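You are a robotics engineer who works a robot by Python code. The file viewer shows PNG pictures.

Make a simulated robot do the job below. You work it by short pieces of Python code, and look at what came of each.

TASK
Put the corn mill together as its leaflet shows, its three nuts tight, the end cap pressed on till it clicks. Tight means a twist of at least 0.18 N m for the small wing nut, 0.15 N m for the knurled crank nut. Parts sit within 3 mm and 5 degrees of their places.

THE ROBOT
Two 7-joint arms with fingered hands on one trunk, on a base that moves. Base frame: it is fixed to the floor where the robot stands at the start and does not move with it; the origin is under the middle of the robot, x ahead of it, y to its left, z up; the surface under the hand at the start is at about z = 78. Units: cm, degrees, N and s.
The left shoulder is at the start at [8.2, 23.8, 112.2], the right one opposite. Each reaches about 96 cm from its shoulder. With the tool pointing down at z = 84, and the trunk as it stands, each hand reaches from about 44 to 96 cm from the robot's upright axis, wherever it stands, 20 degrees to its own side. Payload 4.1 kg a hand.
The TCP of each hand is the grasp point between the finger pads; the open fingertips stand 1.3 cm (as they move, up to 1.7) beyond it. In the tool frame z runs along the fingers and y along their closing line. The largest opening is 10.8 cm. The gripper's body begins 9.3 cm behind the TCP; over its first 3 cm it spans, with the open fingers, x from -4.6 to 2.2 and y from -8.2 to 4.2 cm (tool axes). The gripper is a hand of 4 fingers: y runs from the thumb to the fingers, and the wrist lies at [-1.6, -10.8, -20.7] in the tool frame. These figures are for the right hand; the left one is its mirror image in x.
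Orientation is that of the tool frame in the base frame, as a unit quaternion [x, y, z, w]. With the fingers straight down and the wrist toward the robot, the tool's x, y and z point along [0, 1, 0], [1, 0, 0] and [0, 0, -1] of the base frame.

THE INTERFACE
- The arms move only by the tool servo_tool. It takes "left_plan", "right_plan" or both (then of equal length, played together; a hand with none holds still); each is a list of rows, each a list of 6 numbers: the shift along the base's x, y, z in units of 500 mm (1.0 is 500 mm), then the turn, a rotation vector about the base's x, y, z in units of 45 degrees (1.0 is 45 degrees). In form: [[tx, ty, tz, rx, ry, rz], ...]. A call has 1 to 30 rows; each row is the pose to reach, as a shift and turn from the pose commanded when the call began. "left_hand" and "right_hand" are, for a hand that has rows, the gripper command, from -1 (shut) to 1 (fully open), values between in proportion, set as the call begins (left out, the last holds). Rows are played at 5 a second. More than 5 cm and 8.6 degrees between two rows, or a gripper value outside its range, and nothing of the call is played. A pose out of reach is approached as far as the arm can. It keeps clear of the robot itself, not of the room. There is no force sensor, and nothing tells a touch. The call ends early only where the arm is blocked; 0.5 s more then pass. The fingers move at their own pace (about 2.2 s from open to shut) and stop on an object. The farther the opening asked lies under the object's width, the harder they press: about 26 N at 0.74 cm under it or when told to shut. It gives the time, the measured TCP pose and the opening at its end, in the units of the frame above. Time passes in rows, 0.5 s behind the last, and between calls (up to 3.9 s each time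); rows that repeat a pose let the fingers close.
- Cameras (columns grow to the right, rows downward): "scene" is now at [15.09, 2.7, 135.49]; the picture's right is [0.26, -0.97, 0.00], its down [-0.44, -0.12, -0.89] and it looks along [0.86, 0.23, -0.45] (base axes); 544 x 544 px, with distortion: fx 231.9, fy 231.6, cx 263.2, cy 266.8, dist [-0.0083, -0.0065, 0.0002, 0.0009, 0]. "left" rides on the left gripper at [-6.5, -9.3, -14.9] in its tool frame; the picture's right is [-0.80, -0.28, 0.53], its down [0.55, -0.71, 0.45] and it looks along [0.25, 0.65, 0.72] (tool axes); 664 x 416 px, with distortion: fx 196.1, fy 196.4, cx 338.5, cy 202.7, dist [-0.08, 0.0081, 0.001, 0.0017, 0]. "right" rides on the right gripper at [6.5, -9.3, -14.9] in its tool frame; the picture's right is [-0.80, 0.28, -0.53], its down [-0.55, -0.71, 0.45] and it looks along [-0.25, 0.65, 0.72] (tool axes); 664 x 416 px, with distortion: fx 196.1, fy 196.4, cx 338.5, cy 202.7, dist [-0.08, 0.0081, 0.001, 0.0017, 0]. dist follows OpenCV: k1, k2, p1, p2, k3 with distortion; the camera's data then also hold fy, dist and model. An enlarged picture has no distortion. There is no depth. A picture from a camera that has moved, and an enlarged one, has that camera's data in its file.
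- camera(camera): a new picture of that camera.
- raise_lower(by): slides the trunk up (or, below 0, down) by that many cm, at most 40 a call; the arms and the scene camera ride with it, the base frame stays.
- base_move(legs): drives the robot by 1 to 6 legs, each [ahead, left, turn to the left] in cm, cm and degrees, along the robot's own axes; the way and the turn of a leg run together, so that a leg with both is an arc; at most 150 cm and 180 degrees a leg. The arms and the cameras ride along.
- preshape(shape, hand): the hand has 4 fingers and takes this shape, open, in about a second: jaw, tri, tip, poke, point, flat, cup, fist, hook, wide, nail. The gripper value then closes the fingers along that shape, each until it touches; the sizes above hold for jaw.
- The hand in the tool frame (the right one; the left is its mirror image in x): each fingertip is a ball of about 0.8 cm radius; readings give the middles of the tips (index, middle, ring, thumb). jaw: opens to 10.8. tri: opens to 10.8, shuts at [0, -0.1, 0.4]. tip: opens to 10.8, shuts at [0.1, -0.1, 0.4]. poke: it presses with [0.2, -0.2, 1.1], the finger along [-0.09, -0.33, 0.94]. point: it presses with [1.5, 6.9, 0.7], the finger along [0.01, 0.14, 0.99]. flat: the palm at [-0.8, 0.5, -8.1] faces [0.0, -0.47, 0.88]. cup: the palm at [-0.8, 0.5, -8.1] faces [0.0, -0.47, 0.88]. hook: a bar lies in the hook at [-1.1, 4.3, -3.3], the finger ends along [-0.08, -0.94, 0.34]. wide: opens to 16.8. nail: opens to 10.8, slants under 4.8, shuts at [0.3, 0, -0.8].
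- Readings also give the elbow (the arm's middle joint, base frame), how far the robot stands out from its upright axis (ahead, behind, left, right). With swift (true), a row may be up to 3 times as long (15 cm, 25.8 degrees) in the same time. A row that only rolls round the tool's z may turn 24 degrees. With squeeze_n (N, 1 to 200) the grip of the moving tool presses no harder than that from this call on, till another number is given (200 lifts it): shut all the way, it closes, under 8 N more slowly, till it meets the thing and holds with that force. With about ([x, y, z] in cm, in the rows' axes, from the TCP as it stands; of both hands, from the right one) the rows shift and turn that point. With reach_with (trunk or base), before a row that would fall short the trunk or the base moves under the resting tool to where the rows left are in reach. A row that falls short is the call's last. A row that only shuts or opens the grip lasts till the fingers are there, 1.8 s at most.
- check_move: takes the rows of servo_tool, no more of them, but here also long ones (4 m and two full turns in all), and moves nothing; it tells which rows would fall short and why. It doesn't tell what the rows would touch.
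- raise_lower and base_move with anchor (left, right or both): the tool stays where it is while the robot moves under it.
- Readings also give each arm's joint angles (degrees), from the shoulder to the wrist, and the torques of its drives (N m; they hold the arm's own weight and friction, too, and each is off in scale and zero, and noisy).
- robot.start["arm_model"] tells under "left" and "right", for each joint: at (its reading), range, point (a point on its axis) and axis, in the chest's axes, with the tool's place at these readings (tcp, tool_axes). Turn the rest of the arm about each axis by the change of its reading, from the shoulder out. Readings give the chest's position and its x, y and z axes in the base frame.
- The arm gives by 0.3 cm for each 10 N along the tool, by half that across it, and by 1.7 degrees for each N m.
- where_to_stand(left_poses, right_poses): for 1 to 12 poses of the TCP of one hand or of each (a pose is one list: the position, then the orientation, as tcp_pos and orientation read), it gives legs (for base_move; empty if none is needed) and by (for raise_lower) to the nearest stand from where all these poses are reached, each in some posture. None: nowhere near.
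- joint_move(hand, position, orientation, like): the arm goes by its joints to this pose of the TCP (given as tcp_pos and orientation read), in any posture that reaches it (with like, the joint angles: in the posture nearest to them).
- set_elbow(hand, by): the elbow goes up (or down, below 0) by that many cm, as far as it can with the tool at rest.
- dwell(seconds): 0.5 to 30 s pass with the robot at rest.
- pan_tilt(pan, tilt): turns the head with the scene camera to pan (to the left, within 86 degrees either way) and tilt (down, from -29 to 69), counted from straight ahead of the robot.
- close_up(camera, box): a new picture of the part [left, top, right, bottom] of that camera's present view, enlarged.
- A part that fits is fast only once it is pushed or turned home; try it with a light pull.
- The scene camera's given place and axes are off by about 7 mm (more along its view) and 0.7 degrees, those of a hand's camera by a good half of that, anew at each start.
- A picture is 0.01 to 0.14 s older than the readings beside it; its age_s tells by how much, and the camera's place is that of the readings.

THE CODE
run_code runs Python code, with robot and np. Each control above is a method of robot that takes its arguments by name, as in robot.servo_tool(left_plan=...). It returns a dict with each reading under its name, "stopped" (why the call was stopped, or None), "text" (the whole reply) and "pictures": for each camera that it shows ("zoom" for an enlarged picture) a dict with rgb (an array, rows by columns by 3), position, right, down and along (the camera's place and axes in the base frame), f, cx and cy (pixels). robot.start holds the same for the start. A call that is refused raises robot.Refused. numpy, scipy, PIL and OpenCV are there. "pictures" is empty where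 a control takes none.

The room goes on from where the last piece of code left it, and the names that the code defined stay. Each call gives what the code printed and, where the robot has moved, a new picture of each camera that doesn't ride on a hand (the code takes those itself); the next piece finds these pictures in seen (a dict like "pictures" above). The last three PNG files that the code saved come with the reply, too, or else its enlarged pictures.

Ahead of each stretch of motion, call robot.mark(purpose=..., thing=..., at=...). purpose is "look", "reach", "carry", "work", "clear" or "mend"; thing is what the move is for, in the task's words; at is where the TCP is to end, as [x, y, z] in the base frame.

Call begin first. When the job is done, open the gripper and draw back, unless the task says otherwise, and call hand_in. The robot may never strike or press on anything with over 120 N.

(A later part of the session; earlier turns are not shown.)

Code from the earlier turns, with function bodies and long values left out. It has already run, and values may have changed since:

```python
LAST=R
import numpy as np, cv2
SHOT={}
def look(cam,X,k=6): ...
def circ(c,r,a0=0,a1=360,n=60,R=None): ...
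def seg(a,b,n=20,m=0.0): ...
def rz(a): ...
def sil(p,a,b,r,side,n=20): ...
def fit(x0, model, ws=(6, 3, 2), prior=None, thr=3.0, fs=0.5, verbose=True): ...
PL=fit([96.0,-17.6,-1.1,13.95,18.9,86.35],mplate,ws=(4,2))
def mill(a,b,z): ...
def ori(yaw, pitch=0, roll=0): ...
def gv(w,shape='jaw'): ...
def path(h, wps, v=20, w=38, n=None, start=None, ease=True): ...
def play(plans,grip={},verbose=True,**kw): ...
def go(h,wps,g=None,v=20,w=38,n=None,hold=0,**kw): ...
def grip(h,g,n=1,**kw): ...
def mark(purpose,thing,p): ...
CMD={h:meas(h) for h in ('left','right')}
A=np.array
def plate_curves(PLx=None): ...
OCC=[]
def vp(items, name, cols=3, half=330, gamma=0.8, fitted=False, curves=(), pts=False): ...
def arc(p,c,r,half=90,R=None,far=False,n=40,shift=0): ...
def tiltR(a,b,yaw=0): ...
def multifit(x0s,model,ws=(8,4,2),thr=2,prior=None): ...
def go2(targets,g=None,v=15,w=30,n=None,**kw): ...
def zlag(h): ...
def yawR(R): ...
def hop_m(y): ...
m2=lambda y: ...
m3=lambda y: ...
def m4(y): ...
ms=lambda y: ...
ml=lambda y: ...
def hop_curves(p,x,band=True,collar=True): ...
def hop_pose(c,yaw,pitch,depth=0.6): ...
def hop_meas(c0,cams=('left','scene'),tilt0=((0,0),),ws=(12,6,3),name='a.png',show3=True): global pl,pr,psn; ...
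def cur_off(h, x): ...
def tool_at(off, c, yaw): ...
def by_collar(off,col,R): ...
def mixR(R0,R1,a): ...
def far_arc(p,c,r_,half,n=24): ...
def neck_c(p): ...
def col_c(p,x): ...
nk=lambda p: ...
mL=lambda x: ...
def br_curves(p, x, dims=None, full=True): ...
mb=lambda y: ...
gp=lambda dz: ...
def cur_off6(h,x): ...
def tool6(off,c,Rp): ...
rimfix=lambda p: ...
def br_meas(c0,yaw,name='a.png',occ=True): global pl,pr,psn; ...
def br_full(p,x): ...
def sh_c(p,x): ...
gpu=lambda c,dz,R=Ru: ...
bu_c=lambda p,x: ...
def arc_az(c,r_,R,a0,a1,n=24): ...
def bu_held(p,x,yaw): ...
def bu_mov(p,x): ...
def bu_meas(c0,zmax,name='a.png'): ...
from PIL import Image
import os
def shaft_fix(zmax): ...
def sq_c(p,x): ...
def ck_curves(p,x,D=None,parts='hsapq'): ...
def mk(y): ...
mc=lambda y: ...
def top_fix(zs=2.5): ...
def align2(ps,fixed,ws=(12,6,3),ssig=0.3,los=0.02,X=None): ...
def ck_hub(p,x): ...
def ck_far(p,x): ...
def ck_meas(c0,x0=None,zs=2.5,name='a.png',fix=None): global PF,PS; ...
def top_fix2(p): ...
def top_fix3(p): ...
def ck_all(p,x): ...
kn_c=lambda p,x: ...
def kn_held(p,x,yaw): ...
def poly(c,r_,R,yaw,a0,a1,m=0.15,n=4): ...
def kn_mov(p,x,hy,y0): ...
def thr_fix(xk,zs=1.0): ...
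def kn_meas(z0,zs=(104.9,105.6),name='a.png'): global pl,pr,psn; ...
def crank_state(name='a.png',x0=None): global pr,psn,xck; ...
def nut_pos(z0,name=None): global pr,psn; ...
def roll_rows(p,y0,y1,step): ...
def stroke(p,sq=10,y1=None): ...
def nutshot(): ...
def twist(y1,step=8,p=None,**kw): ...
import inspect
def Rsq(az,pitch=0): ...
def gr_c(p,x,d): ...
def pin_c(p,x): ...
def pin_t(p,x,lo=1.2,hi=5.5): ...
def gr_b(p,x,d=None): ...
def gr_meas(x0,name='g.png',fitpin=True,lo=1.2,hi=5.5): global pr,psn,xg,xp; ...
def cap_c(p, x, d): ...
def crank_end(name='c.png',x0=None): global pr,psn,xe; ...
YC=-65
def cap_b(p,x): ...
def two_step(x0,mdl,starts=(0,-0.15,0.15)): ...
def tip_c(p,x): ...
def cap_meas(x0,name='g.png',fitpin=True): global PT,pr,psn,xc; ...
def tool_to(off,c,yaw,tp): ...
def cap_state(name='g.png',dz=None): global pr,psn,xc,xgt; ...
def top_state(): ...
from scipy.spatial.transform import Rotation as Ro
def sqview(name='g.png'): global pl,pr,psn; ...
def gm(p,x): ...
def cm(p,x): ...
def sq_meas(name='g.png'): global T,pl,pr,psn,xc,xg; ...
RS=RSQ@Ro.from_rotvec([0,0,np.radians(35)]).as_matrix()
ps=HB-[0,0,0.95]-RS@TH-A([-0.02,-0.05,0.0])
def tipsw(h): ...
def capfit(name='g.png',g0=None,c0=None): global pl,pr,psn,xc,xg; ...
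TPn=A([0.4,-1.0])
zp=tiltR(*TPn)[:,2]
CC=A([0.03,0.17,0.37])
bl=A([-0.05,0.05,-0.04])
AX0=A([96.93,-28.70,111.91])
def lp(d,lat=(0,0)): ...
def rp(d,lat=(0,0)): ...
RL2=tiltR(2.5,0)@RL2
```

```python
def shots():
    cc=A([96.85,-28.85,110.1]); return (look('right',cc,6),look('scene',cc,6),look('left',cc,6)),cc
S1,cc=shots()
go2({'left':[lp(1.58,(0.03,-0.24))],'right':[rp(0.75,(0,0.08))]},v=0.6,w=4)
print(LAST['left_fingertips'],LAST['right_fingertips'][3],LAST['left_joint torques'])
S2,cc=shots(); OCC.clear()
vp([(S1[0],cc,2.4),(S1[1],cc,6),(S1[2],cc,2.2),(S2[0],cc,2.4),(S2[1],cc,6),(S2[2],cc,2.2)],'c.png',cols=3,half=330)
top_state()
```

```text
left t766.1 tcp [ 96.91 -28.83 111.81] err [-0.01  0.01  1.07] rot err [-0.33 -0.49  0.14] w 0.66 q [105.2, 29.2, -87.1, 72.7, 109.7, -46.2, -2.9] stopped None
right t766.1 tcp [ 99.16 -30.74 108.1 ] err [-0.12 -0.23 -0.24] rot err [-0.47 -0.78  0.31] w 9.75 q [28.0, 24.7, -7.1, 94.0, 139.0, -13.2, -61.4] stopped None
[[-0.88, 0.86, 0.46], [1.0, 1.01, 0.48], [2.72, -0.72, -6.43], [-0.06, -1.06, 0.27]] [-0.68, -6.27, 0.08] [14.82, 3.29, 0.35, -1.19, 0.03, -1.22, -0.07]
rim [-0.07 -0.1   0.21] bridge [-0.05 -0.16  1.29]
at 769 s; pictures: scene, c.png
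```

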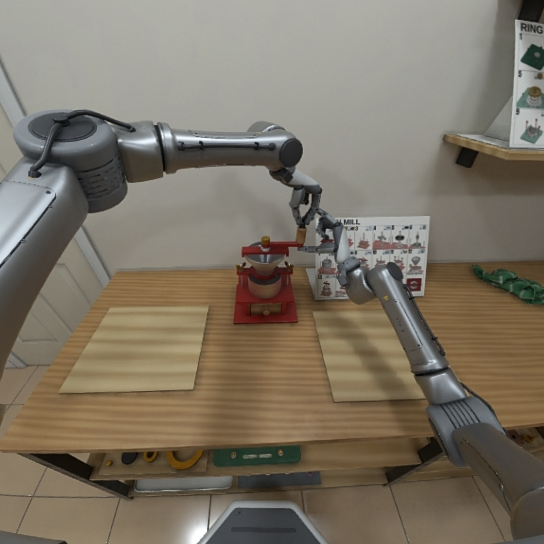

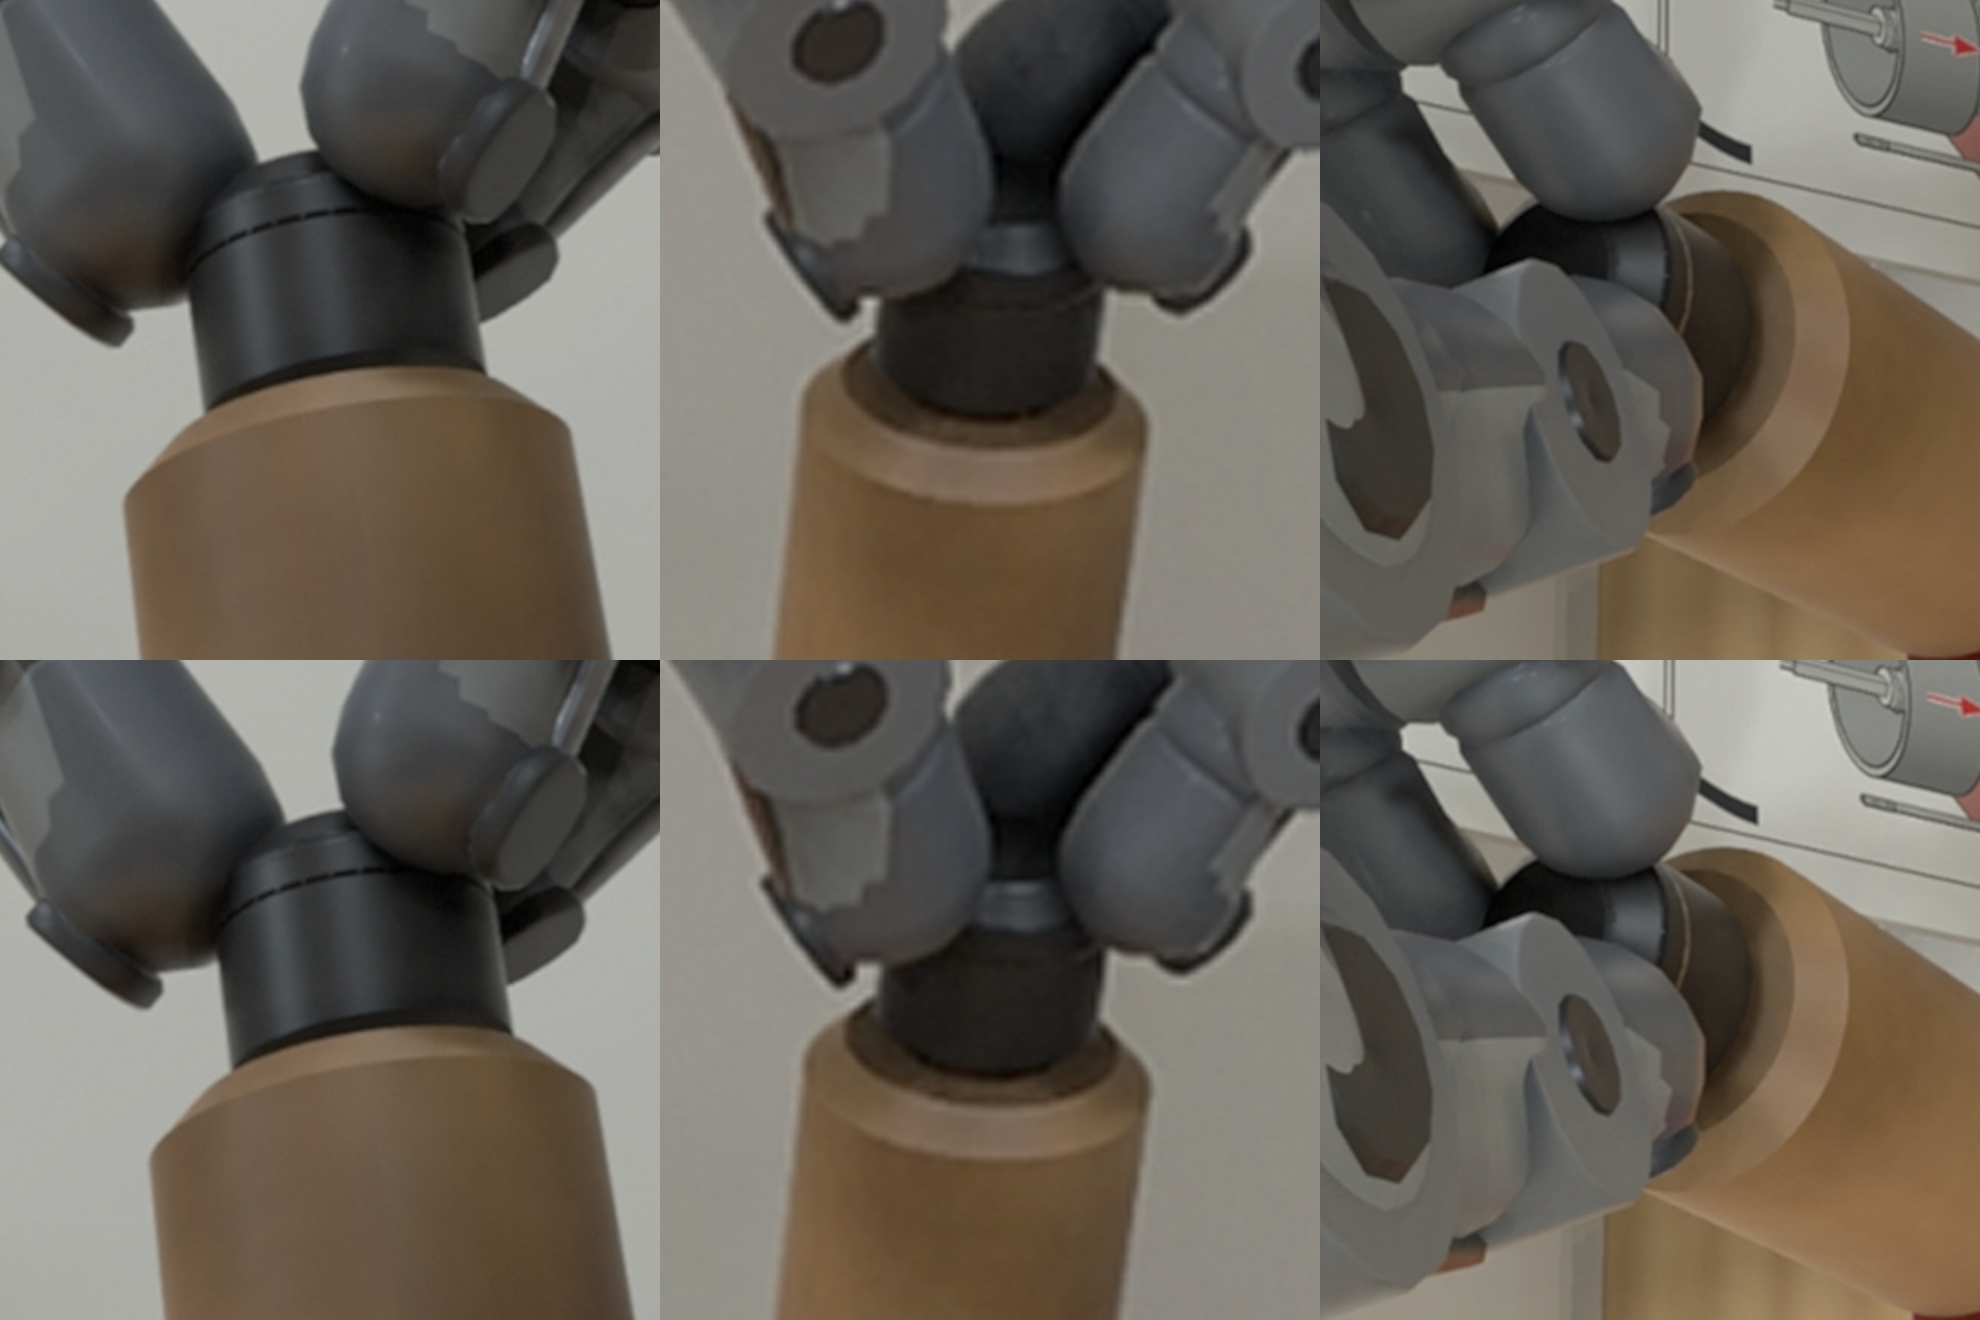

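```python
go2({'left':[lp(-0.2,(0.03,-0.2))],'right':[rp(0.0)]},v=1.5,w=4)
grip('left',gv(3.0,'tri'),n=2)
capfit(); top_state()
```

```text
left t772.8 tcp [ 96.74 -28.83 112.47] err [-0.15 -0.02 -0.05] rot err [ 0.11 -0.02  0.15] w 0.56 q [106.4, 29.2, -87.8, 72.3, 111.3, -46.8, -3.2] stopped None
right t772.8 tcp [ 99.3  -30.63 107.68] err [ 0.02 -0.05  0.09] rot err [ 0.06 -0.28  0.23] w 9.5 q [27.6, 24.3, -7.0, 94.0, 139.0, -13.0, -61.1] stopped None
left t774.2 tcp [ 96.75 -28.82 112.45] err [-0.15 -0.01 -0.07] rot err [ 0.11 -0.02  0.15] w 2.75 q [106.4, 29.2, -87.8, 72.4, 111.3, -46.8, -3.2] stopped None
fit [ 96.83 -28.65 109.78   0.25  -1.01] n 172 med px 0.24
fit [ 96.95 -28.64 109.91   2.89  -4.78] n 118 med px 0.40
rel [ 0.12  0.01  0.13  2.64 -3.77] cap top [ 96.83 -28.71 111.41]
rim [-0.08 -0.1   0.25] bridge [-0.06 -0.17  1.29]
at 779 s; pictures: scene, g.png, c.png
```

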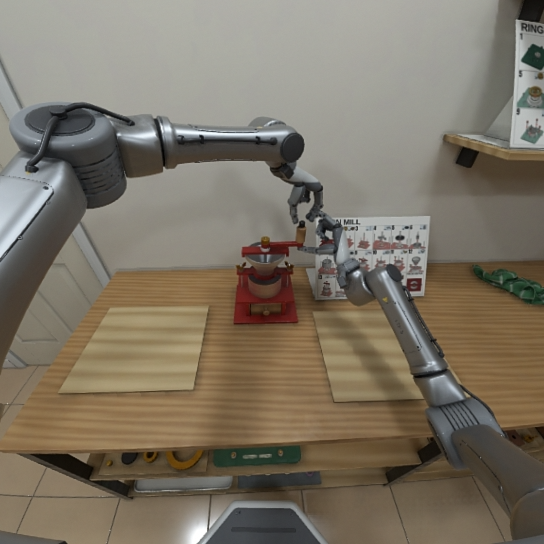

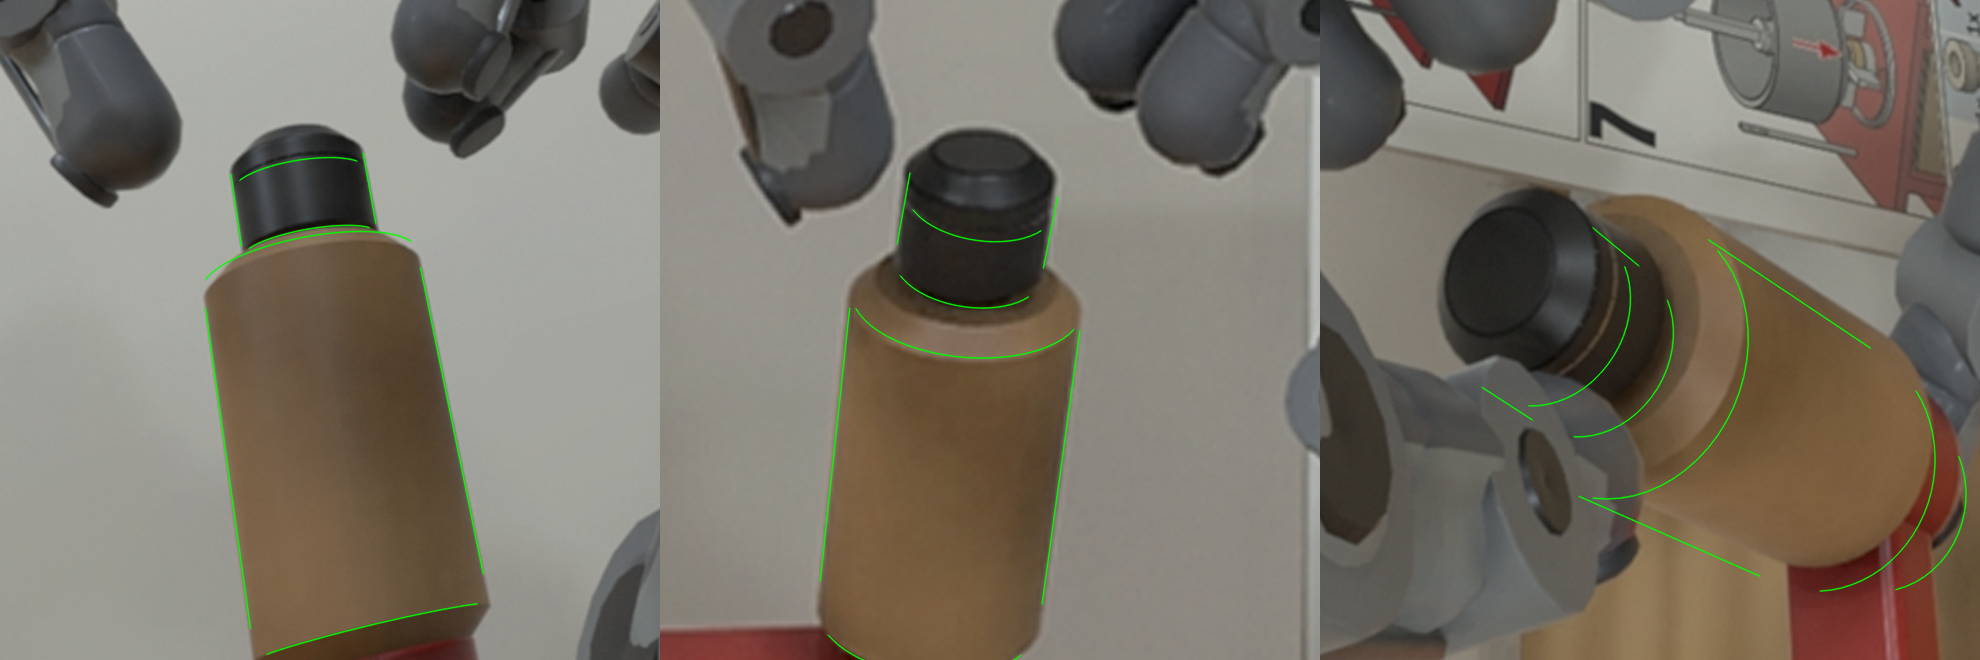

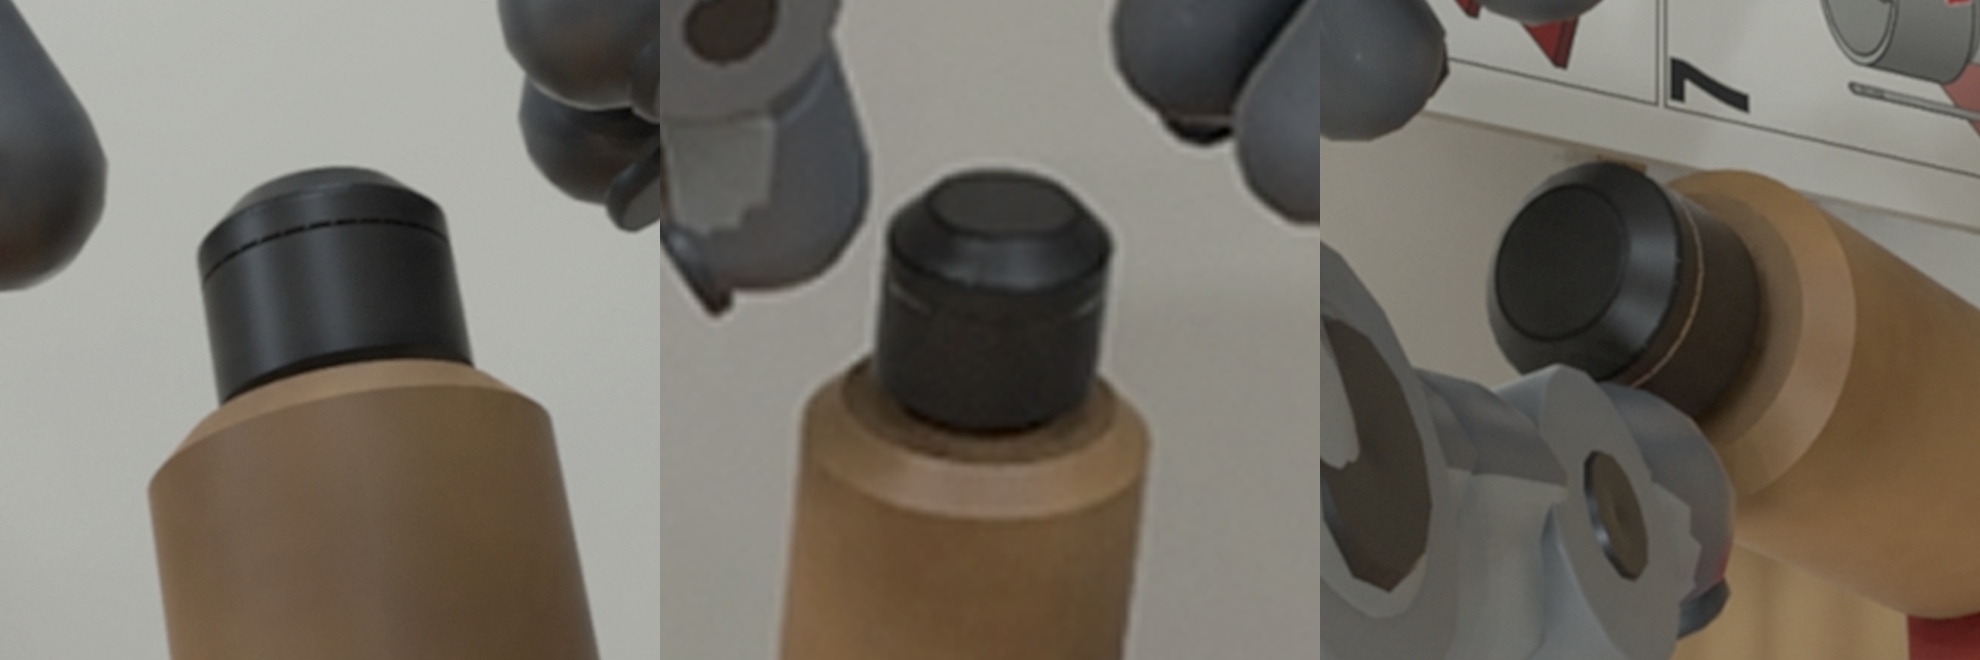

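```python
RP=ori(YC); CC2=A([0,0,0.37])
pp=A([96.86,-28.68,110.85])-RP@CC2-A([-0.08,0.03,-0.04])
mark('work','end cap',pp+[0,0.25,0.45])
go('left',[(pp,RP)],v=3,w=8)
grip('left',-1,n=3,squeeze_n=8); print(LAST['left_fingertips'],LAST['left_joint torques'])
S1,cc=shots()
go('left',[(pp+[0,0.22,0.45],RP)],v=0.8); print(LAST['left_fingertips'],LAST['left_joint torques'])
S2,cc=shots(); OCC.clear()
vp([(S1[0],cc,2.0),(S1[1],cc,5),(S1[2],cc,2.0),(S2[0],cc,2.0),(S2[1],cc,5),(S2[2],cc,2.0)],'c.png',cols=3,half=330)
top_state()
```

```text
left t780.4 tcp [ 96.92 -28.65 111.23] err [-0.02  0.06 -0.03] rot err [ 0.23  0.01 -0.08] w 2.75 q [104.8, 28.0, -86.5, 69.8, 112.8, -48.9, -5.2] stopped None
left t782.2 tcp [ 96.84 -28.59 111.14] err [-0.1   0.12 -0.12] rot err [ 0.35 -0.1  -0.08] w 0.9 q [104.8, 28.1, -86.5, 69.8, 112.8, -48.9, -5.2] stopped None
[[-0.86, 1.32, 0.34], [0.92, 1.15, 0.4], [2.7, -0.64, -6.66], [-0.04, -1.39, 0.39]] [28.08, 8.71, 8.82, -4.07, -0.8, 1.0, 0.13]
left t784.6 tcp [ 96.77 -28.21 111.54] err [-0.17  0.28 -0.17] rot err [ 0.35 -0.1  -0.08] w 0.73 q [104.9, 28.5, -86.3, 70.2, 112.8, -49.2, -5.1] stopped None
[[-0.86, 1.32, 0.34], [1.08, 1.2, 0.35], [2.72, -0.51, -7.11], [-0.04, -1.39, 0.39]] [31.78, 9.75, 11.26, -4.44, -0.9, 1.72, 0.25]
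rim [-0.08 -0.09  0.3 ] bridge [-0.06 -0.16  1.29]
at 787 s; pictures: scene, c.png
```

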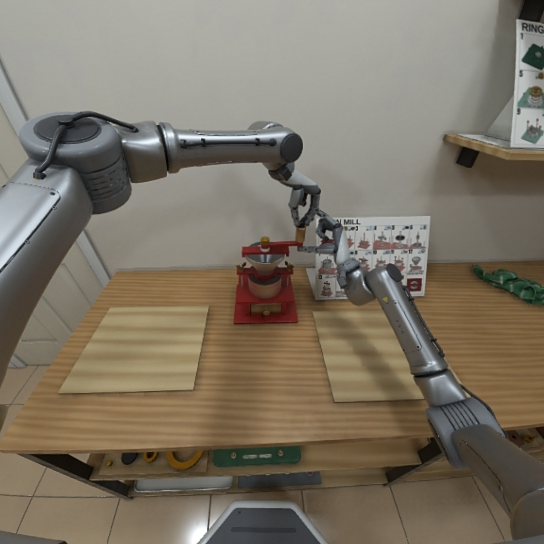

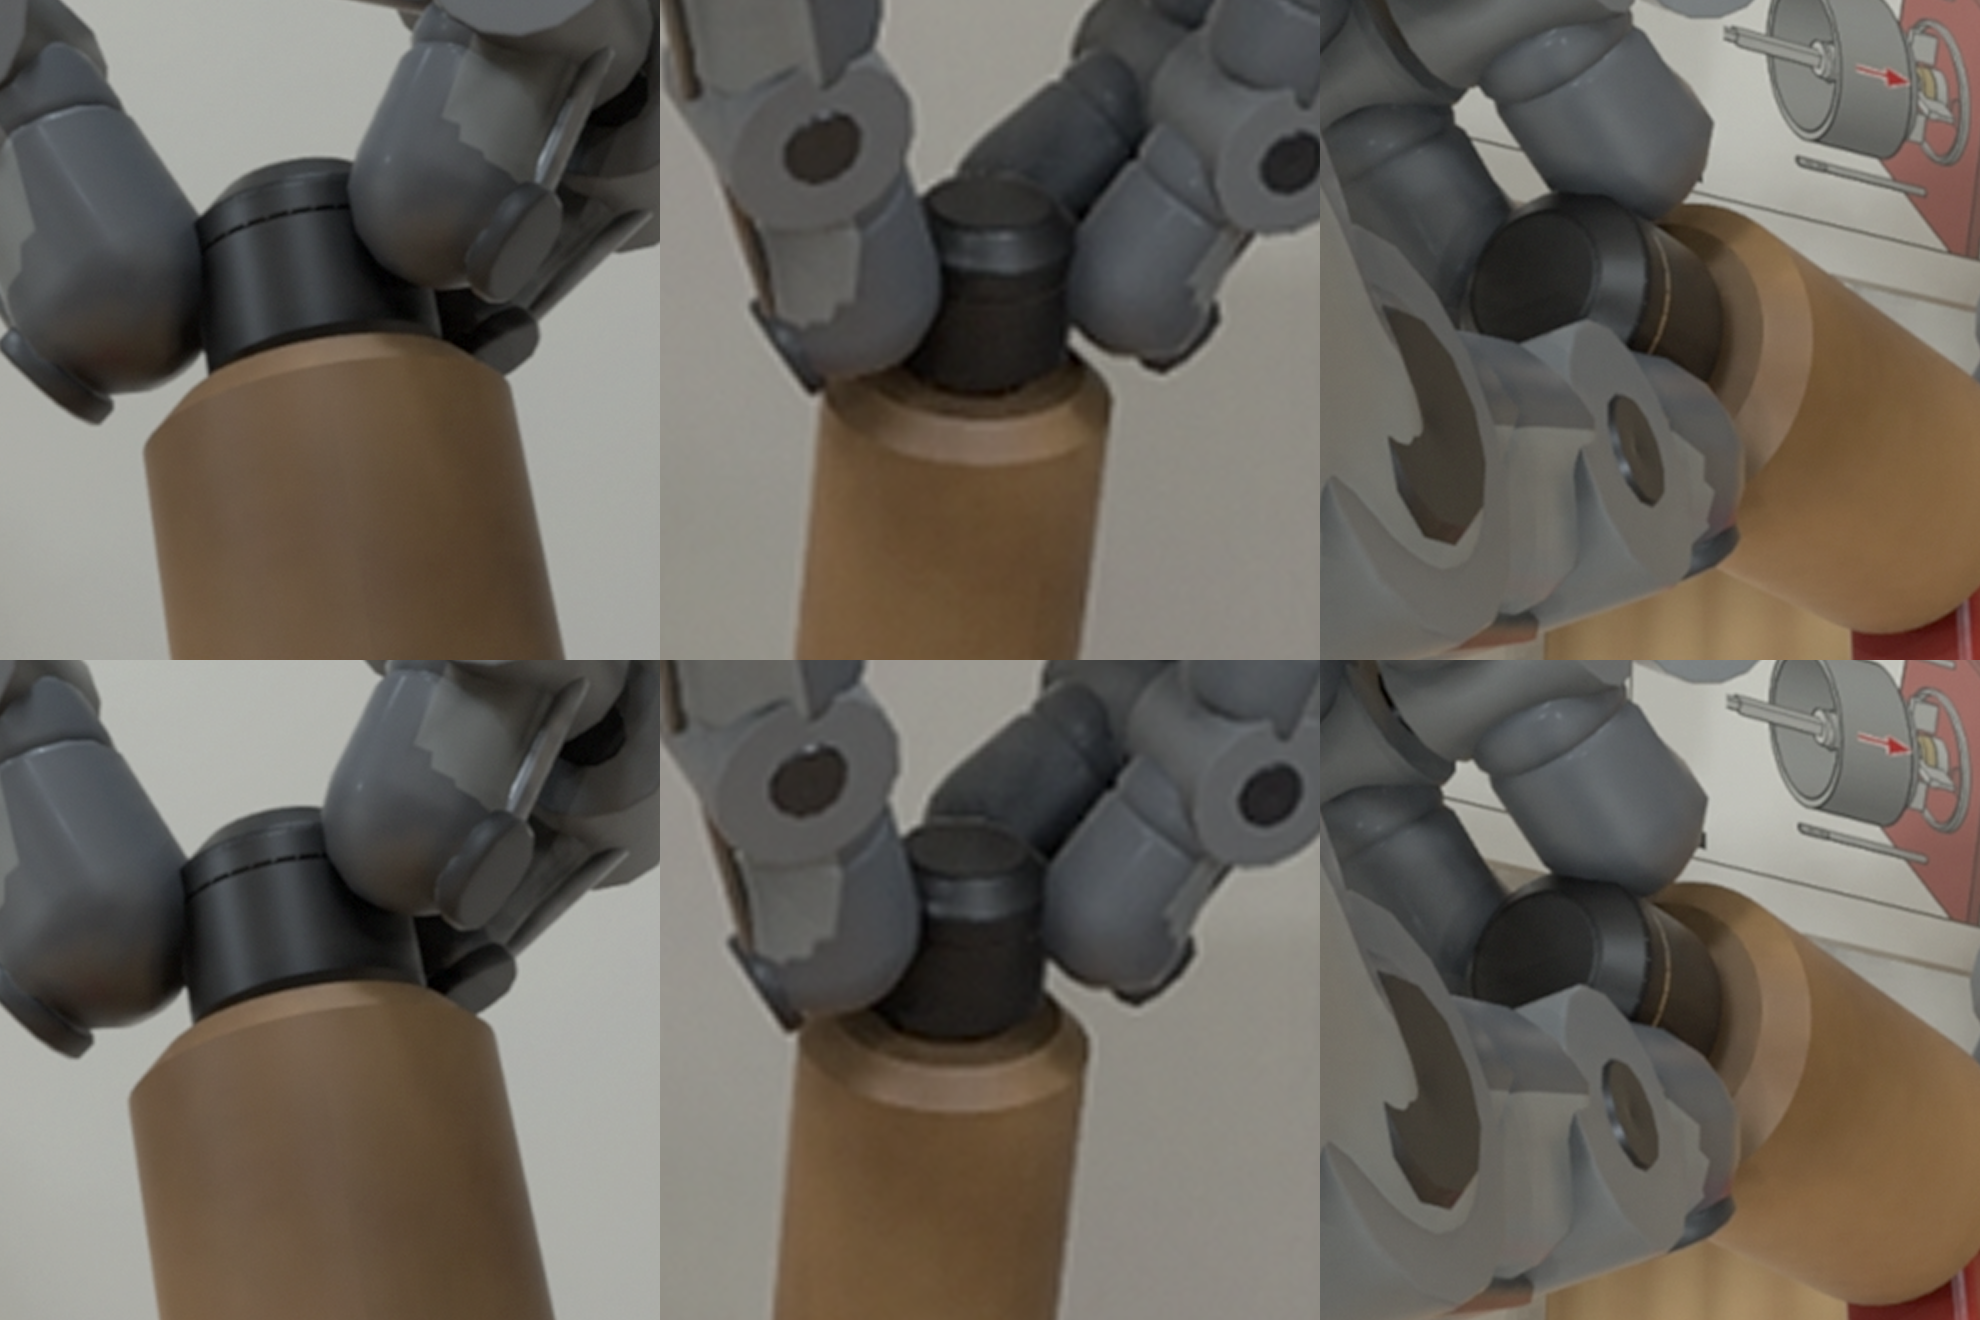

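```python
LP=(A([80,6,112]),ori(-15))
mark('clear','end cap',LP[0])
go('left',[(pp+[0.03,-0.03,0.03],RP)],v=1.2)
pl_=[CMD['left']]*3+path('left',[(pp+[0,0.1,3.2],RP),(A([93,-20,117]),ori(-50)),LP],v=16,w=30)
pr_=[CMD['right']]*6+path('right',[rp(-0.9)],v=0.7); pr_=pr_+[pr_[-1]]*(len(pl_)-len(pr_))
print(len(pl_),len(pr_))
play({'left':pl_,'right':pr_},{'left':gv(4.0,'tri')},verbose=True,squeeze_n=200)
top_state()
psn=look('scene',A([96.5,-20,95]),3.2); vp([(psn,A([96.5,-20,95]),1.7)],'m.png',cols=1,half=460)
```

```text
left t788.4 tcp [ 96.87 -28.63 111.3 ] err [-0.1   0.11  0.01] rot err [ 0.23 -0.11 -0.08] w 0.91 q [104.7, 28.0, -86.3, 69.8, 112.5, -49.0, -5.1] stopped None
18 18
left t794.5 tcp [ 79.72   6.15 112.05] err [-0.28  0.15  0.05] rot err [0.2  0.1  0.05] w 4.04 q [119.4, 84.8, -116.1, 136.0, 68.7, -47.9, 69.2] stopped None
right t794.5 tcp [ 99.05 -30.63 106.8 ] err [-0.23 -0.05  0.11] rot err [ 0.1  -0.01  0.18] w 9.89 q [27.0, 23.1, -6.0, 92.8, 138.4, -14.9, -61.7] stopped None
rim [-0.05 -0.07  0.37] bridge [-0.03 -0.15  1.26]
(PLx=None)
at 795 s; pictures: scene, m.png
```

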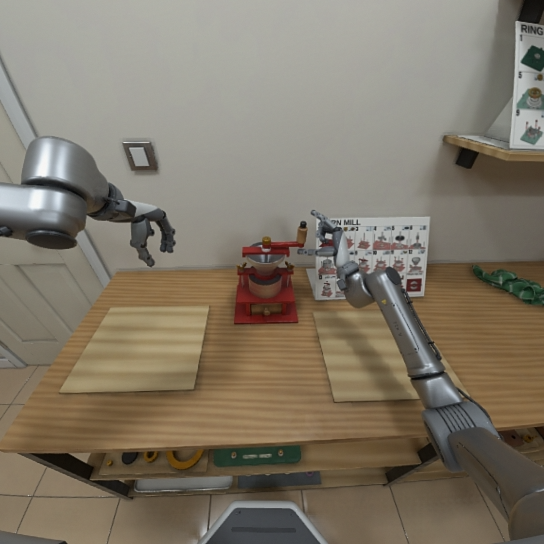

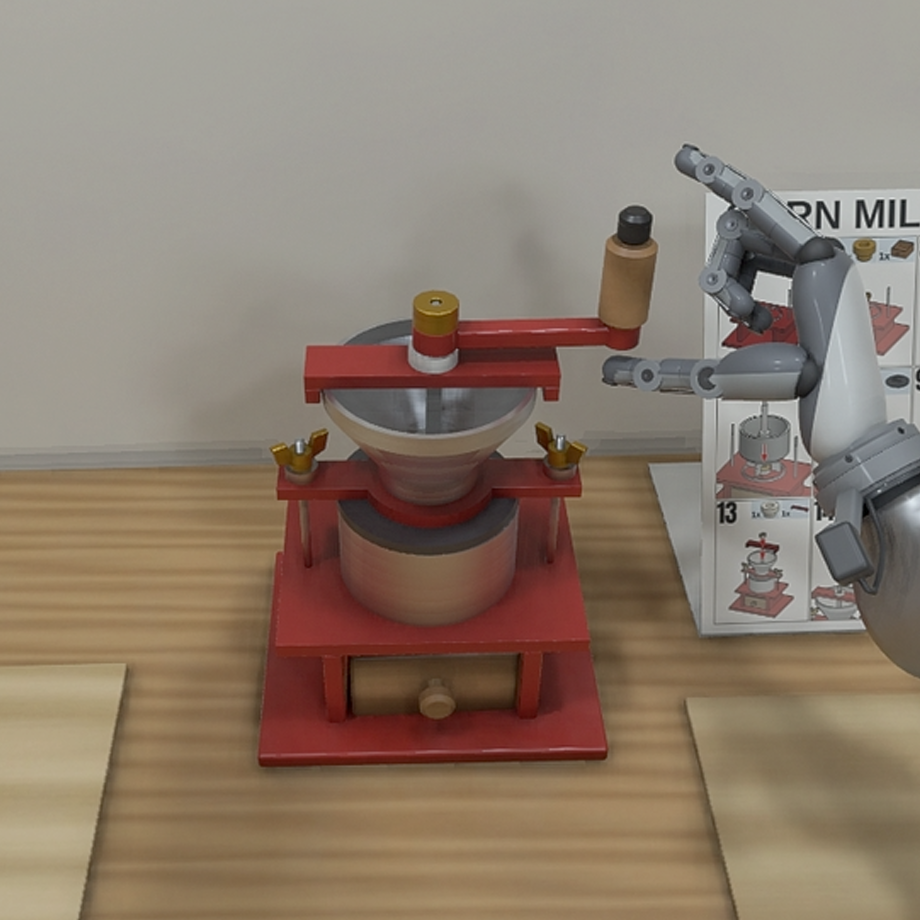

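```python
OCC.clear(); print('PL',PL)
pb=look('scene',A([94,-18.2,83]),5); SHOT.pop(pb.shot,None)
try:
    y=fit(PL[:3],lambda y:[(pb,c) for c in plate_curves(np.r_[y,PL[3:]])],ws=(6,3,2))
except Exception as e: print('plate',e); y=PL[:3]
pt=look('scene',A([96.5,-20,101]),6); SHOT.pop(pt.shot,None)
# stud tops
st=[]
for sg in (1,-1):
    c0=mill(0,0,0)*[1,1,0]+rz(PL[2])@A([0,sg*7.6,0])+[0,0,96.7]
    yy=multifit([[c0[1]+d] for d in (-0.5,-0.25,0,0.25,0.5)],lambda y:[(pt,sil(pt,A([c0[0],y[0],95.9]),A([c0[0],y[0],96.5]),0.29,s,n=10)) for s in (1,-1)],ws=(5,3,2),thr=1.5)
    st.append(A([c0[0],yy[0],96.7]))
print('studs',st,'mid t',(st[0][1]+st[1][1])/2)
yn=multifit([[96.5+a,-18.35+b] for a in (-0.1,0.1) for b in (-0.1,0,0.1)],lambda y:[(pt,circ(A([y[0],y[1],106.02]),0.32,n=24)),(pt,arc(pt,A([y[0],y[1],106.0]),1.27,70,np.eye(3),n=24)),(pt,arc(pt,A([y[0],y[1],106.0]),1.27,70,np.eye(3),far=True,n=24))],ws=(5,3,2),thr=1.5)
yb=multifit([[96.5,-18.25+b] for b in (-0.1,0,0.1)],lambda y:[(pt,arc(pt,A([y[0],y[1],102.26]),1.4,70,np.eye(3),n=24))]+[(pt,sil(pt,A([y[0],y[1],102.4]),A([y[0],y[1],103.1]),1.4,s,n=10)) for s in (1,-1)],ws=(5,3,2),thr=1.5)
print('nut',yn,'bush',yb)
cv=[circ(A([*yn,106.02]),0.32),circ(A([*yn,106.0]),1.27),circ(A([*yb,102.26]),1.4)]+[seg(s-[0,0,0.8],s,5) for s in st]
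vp([(pt,A([96.5,-20,101]),2.0)],'m.png',cols=1,half=500,curves=cv)
vp([(pb,A([92,-18.2,83]),2.0)],'d.png',cols=1,half=500,curves=plate_curves(np.r_[y,PL[3:]]))
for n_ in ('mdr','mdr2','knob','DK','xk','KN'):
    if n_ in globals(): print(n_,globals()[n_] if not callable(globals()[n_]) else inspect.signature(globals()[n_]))
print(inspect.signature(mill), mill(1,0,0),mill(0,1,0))
```

```text
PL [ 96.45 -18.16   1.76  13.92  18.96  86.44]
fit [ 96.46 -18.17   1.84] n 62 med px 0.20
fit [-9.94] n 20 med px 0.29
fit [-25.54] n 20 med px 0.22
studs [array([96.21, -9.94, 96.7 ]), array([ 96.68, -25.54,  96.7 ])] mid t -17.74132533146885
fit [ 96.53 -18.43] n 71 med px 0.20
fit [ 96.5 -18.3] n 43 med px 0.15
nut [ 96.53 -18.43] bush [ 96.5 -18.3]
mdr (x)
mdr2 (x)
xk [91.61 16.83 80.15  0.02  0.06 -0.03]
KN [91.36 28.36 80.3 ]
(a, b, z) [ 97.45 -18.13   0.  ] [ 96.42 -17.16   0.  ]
at 798 s; pictures: m.png, d.png
```

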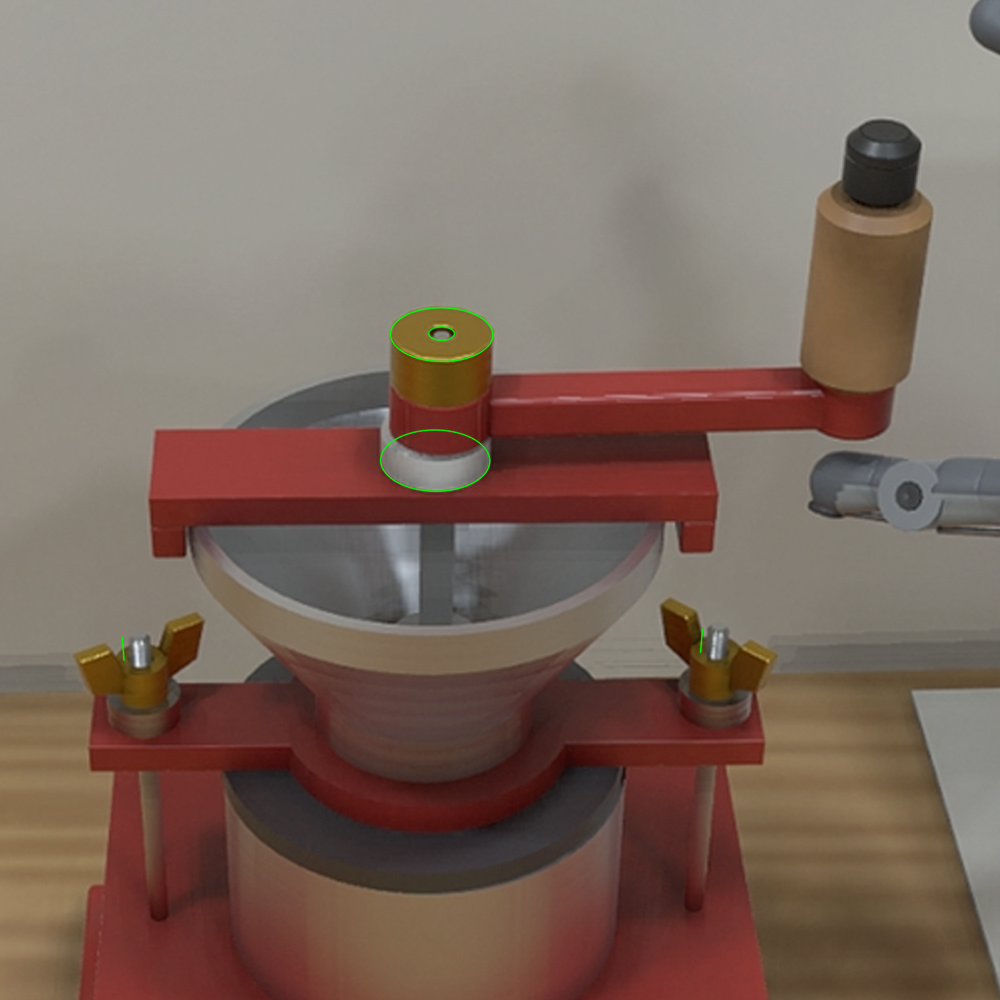

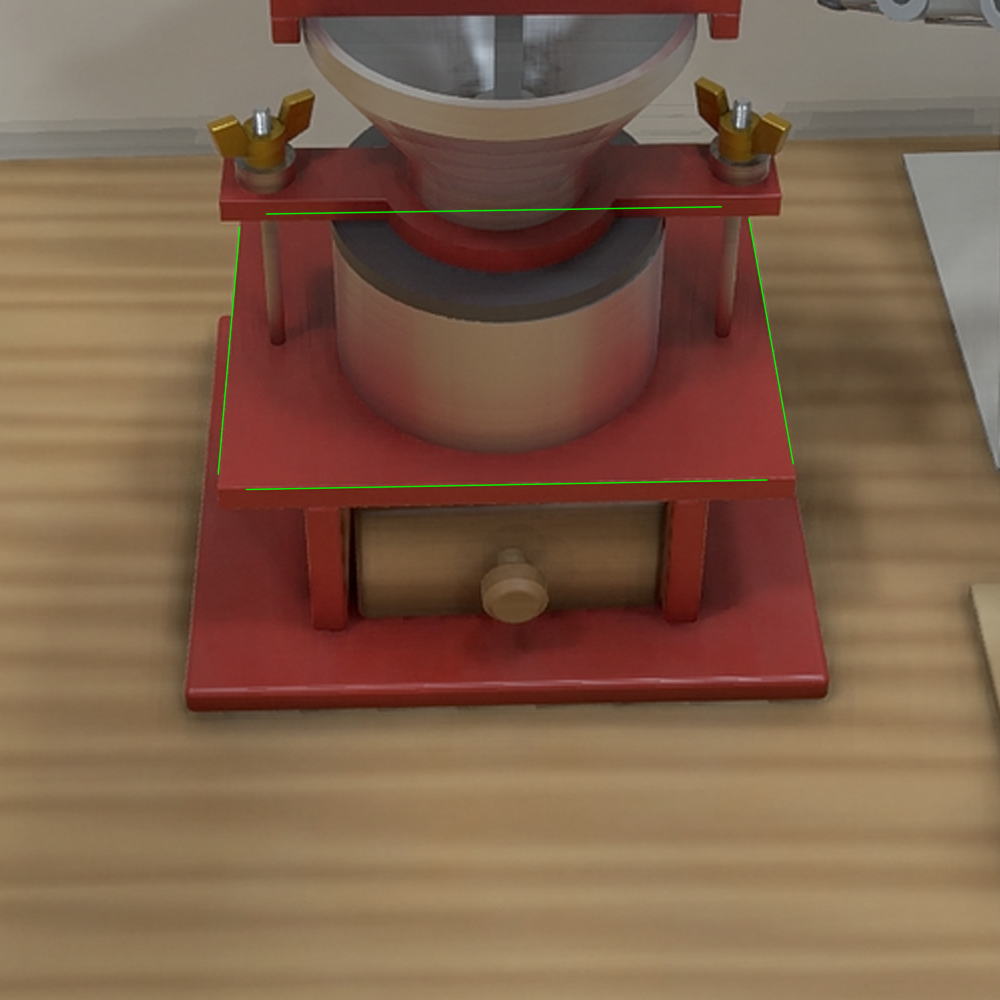

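```python
kc=mill(-8.5,0,82.3)
pk=look('scene',kc,6); SHOT.pop(pk.shot,None); pk2=look('left',kc,6)
print(pk2.pose()[0])
def kcirc(a,b,z,r): 
    c=mill(a,b,z); R=rz(PL[2])@np.array([[0,0,1.],[1,0,0],[0,1,0]]); return circ(c,r,R=R,n=36)
vp([(pk,kc+[1,0,0],4),(pk2,kc+[1,0,0],4)],'d.png',cols=2,half=450,curves=[kcirc(-8.5,0,82.3,1.0)])
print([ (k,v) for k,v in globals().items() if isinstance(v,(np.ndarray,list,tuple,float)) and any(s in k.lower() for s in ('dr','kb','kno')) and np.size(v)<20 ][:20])
```

```text
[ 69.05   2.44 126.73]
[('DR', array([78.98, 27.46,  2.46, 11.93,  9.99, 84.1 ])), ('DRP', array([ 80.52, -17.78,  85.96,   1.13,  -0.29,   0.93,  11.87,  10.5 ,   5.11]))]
at 800 s; pictures: d.png
```

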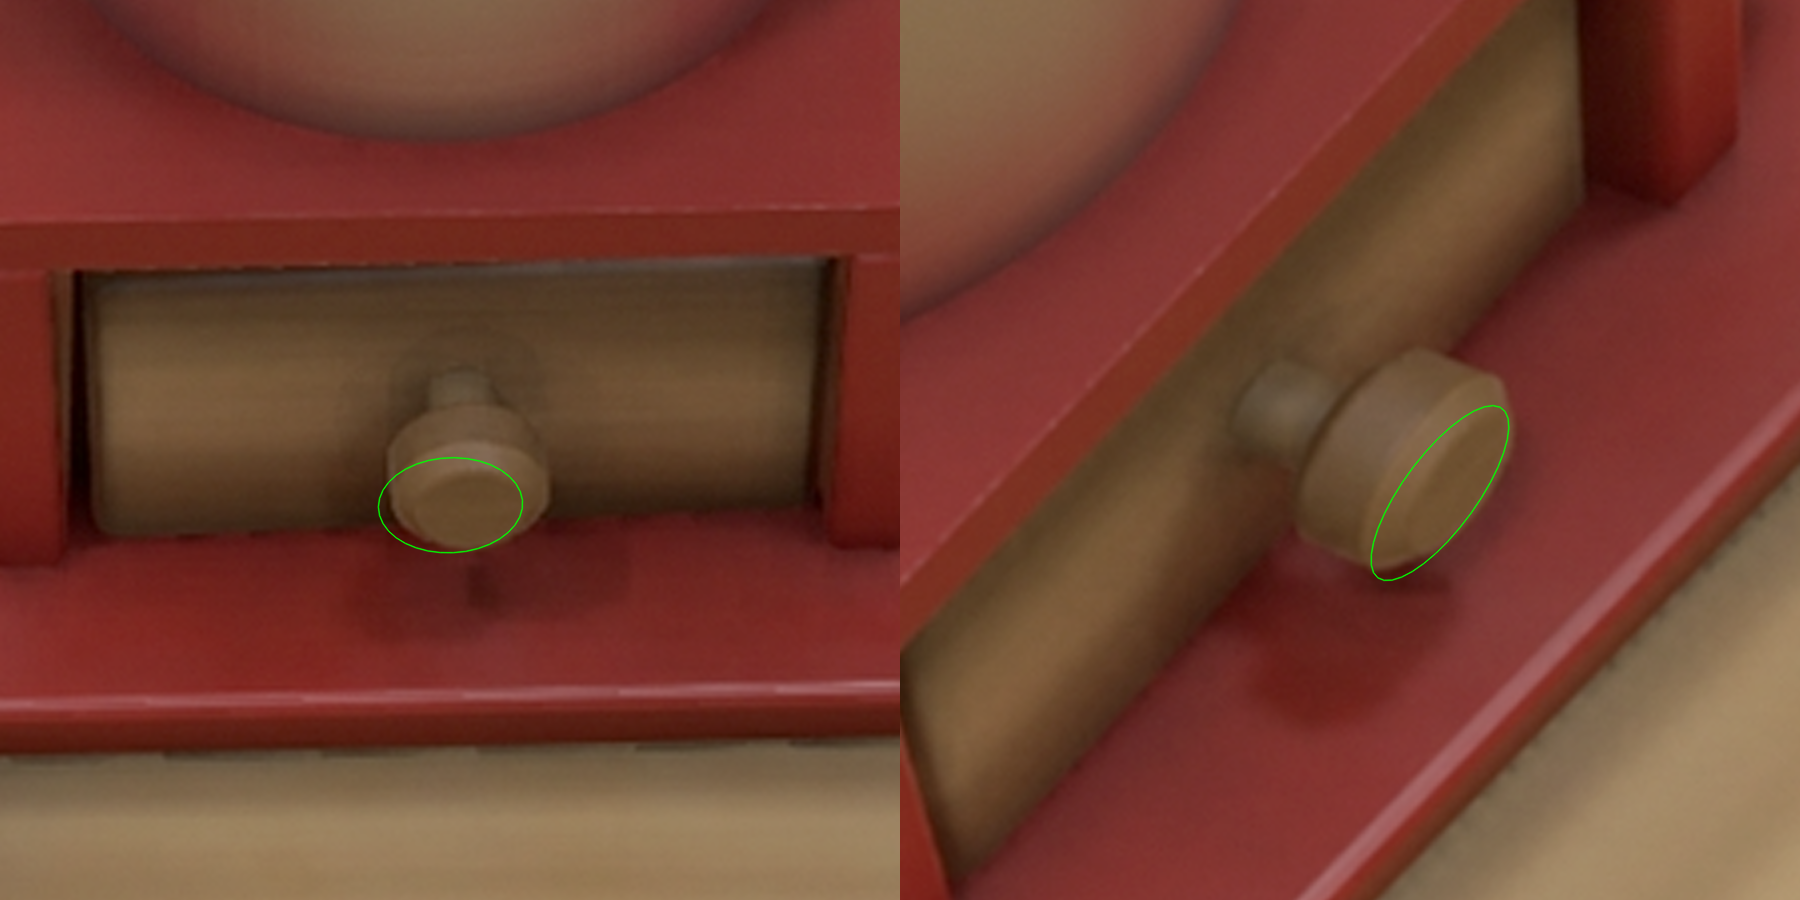

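```python
PLn=PL.copy(); PLn[:3]=[96.46,-18.17,1.84]
def ml_(a,b,z): return A([PLn[0],PLn[1],0])+rz(PLn[2])@A([a,b,z])
pk=look('scene',ml_(-7,0,83),6); pk2=look('left',ml_(-7,0,83),4); SHOT.pop(pk.shot,None); SHOT.pop(pk2.shot,None); OCC.clear()
ha,hb=PLn[3]/2,PLn[4]/2
fx_=lambda p:[seg(ml_(-ha,-hb+0.6,86.44),ml_(-ha,hb-0.6,86.44),40),seg(ml_(-ha+0.5,hb,86.44),ml_(0,hb,86.44),20),seg(ml_(-ha+0.5,-hb,86.44),ml_(-2.5,-hb,86.44),20)]
align2([pk,pk2],fx_,X=ml_(-7,0,86))
RK=rz(PLn[2])@np.array([[0,0,1.],[1,0,0],[0,1,0]])
def km(p,y):
    a,b,z,r1,r2,L=y
    return [circ(ml_(a,b,z),r1,R=RK,n=36),circ(ml_(a+0.28,b,z),r2,R=RK,n=36)[2:17],circ(ml_(a+L,b,z),r2,R=RK,n=36)[2:17]]
yk=multifit([[-8.5+d,-0.2,82.3+e,0.82,1.1,1.2] for d in (-0.15,0,0.15) for e in (-0.1,0,0.1)],lambda y:[(p,c) for p in (pk,pk2) for c in km(p,y)],ws=(5,3,2),thr=0.8,prior=lambda y:(y[3:]-[0.82,1.1,1.2])/0.15)
ims=[]
for p,k in zip((pk,pk2),(3,2.6)):
    vp([(p,ml_(-7,0,82.5),k)],'t.png',cols=1,half=470,curves=fx_(p)+km(p,yk)+[seg(ml_(-6,0,79.7),ml_(-9.5,0,79.7),5)]); ims.append(np.array(Image.open('t.png')))
Image.fromarray(np.hstack(ims)).save('d.png'); os.remove('t.png')
```

```text
fit [0.01 0.01 0.  ] n 83 med px 0.20
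fit [0.35 0.07 0.14] n 69 med px 0.16
fit [-8.41 -0.28 82.03  0.81  1.11  1.32] n 119 med px 0.33
at 802 s; pictures: d.png
```

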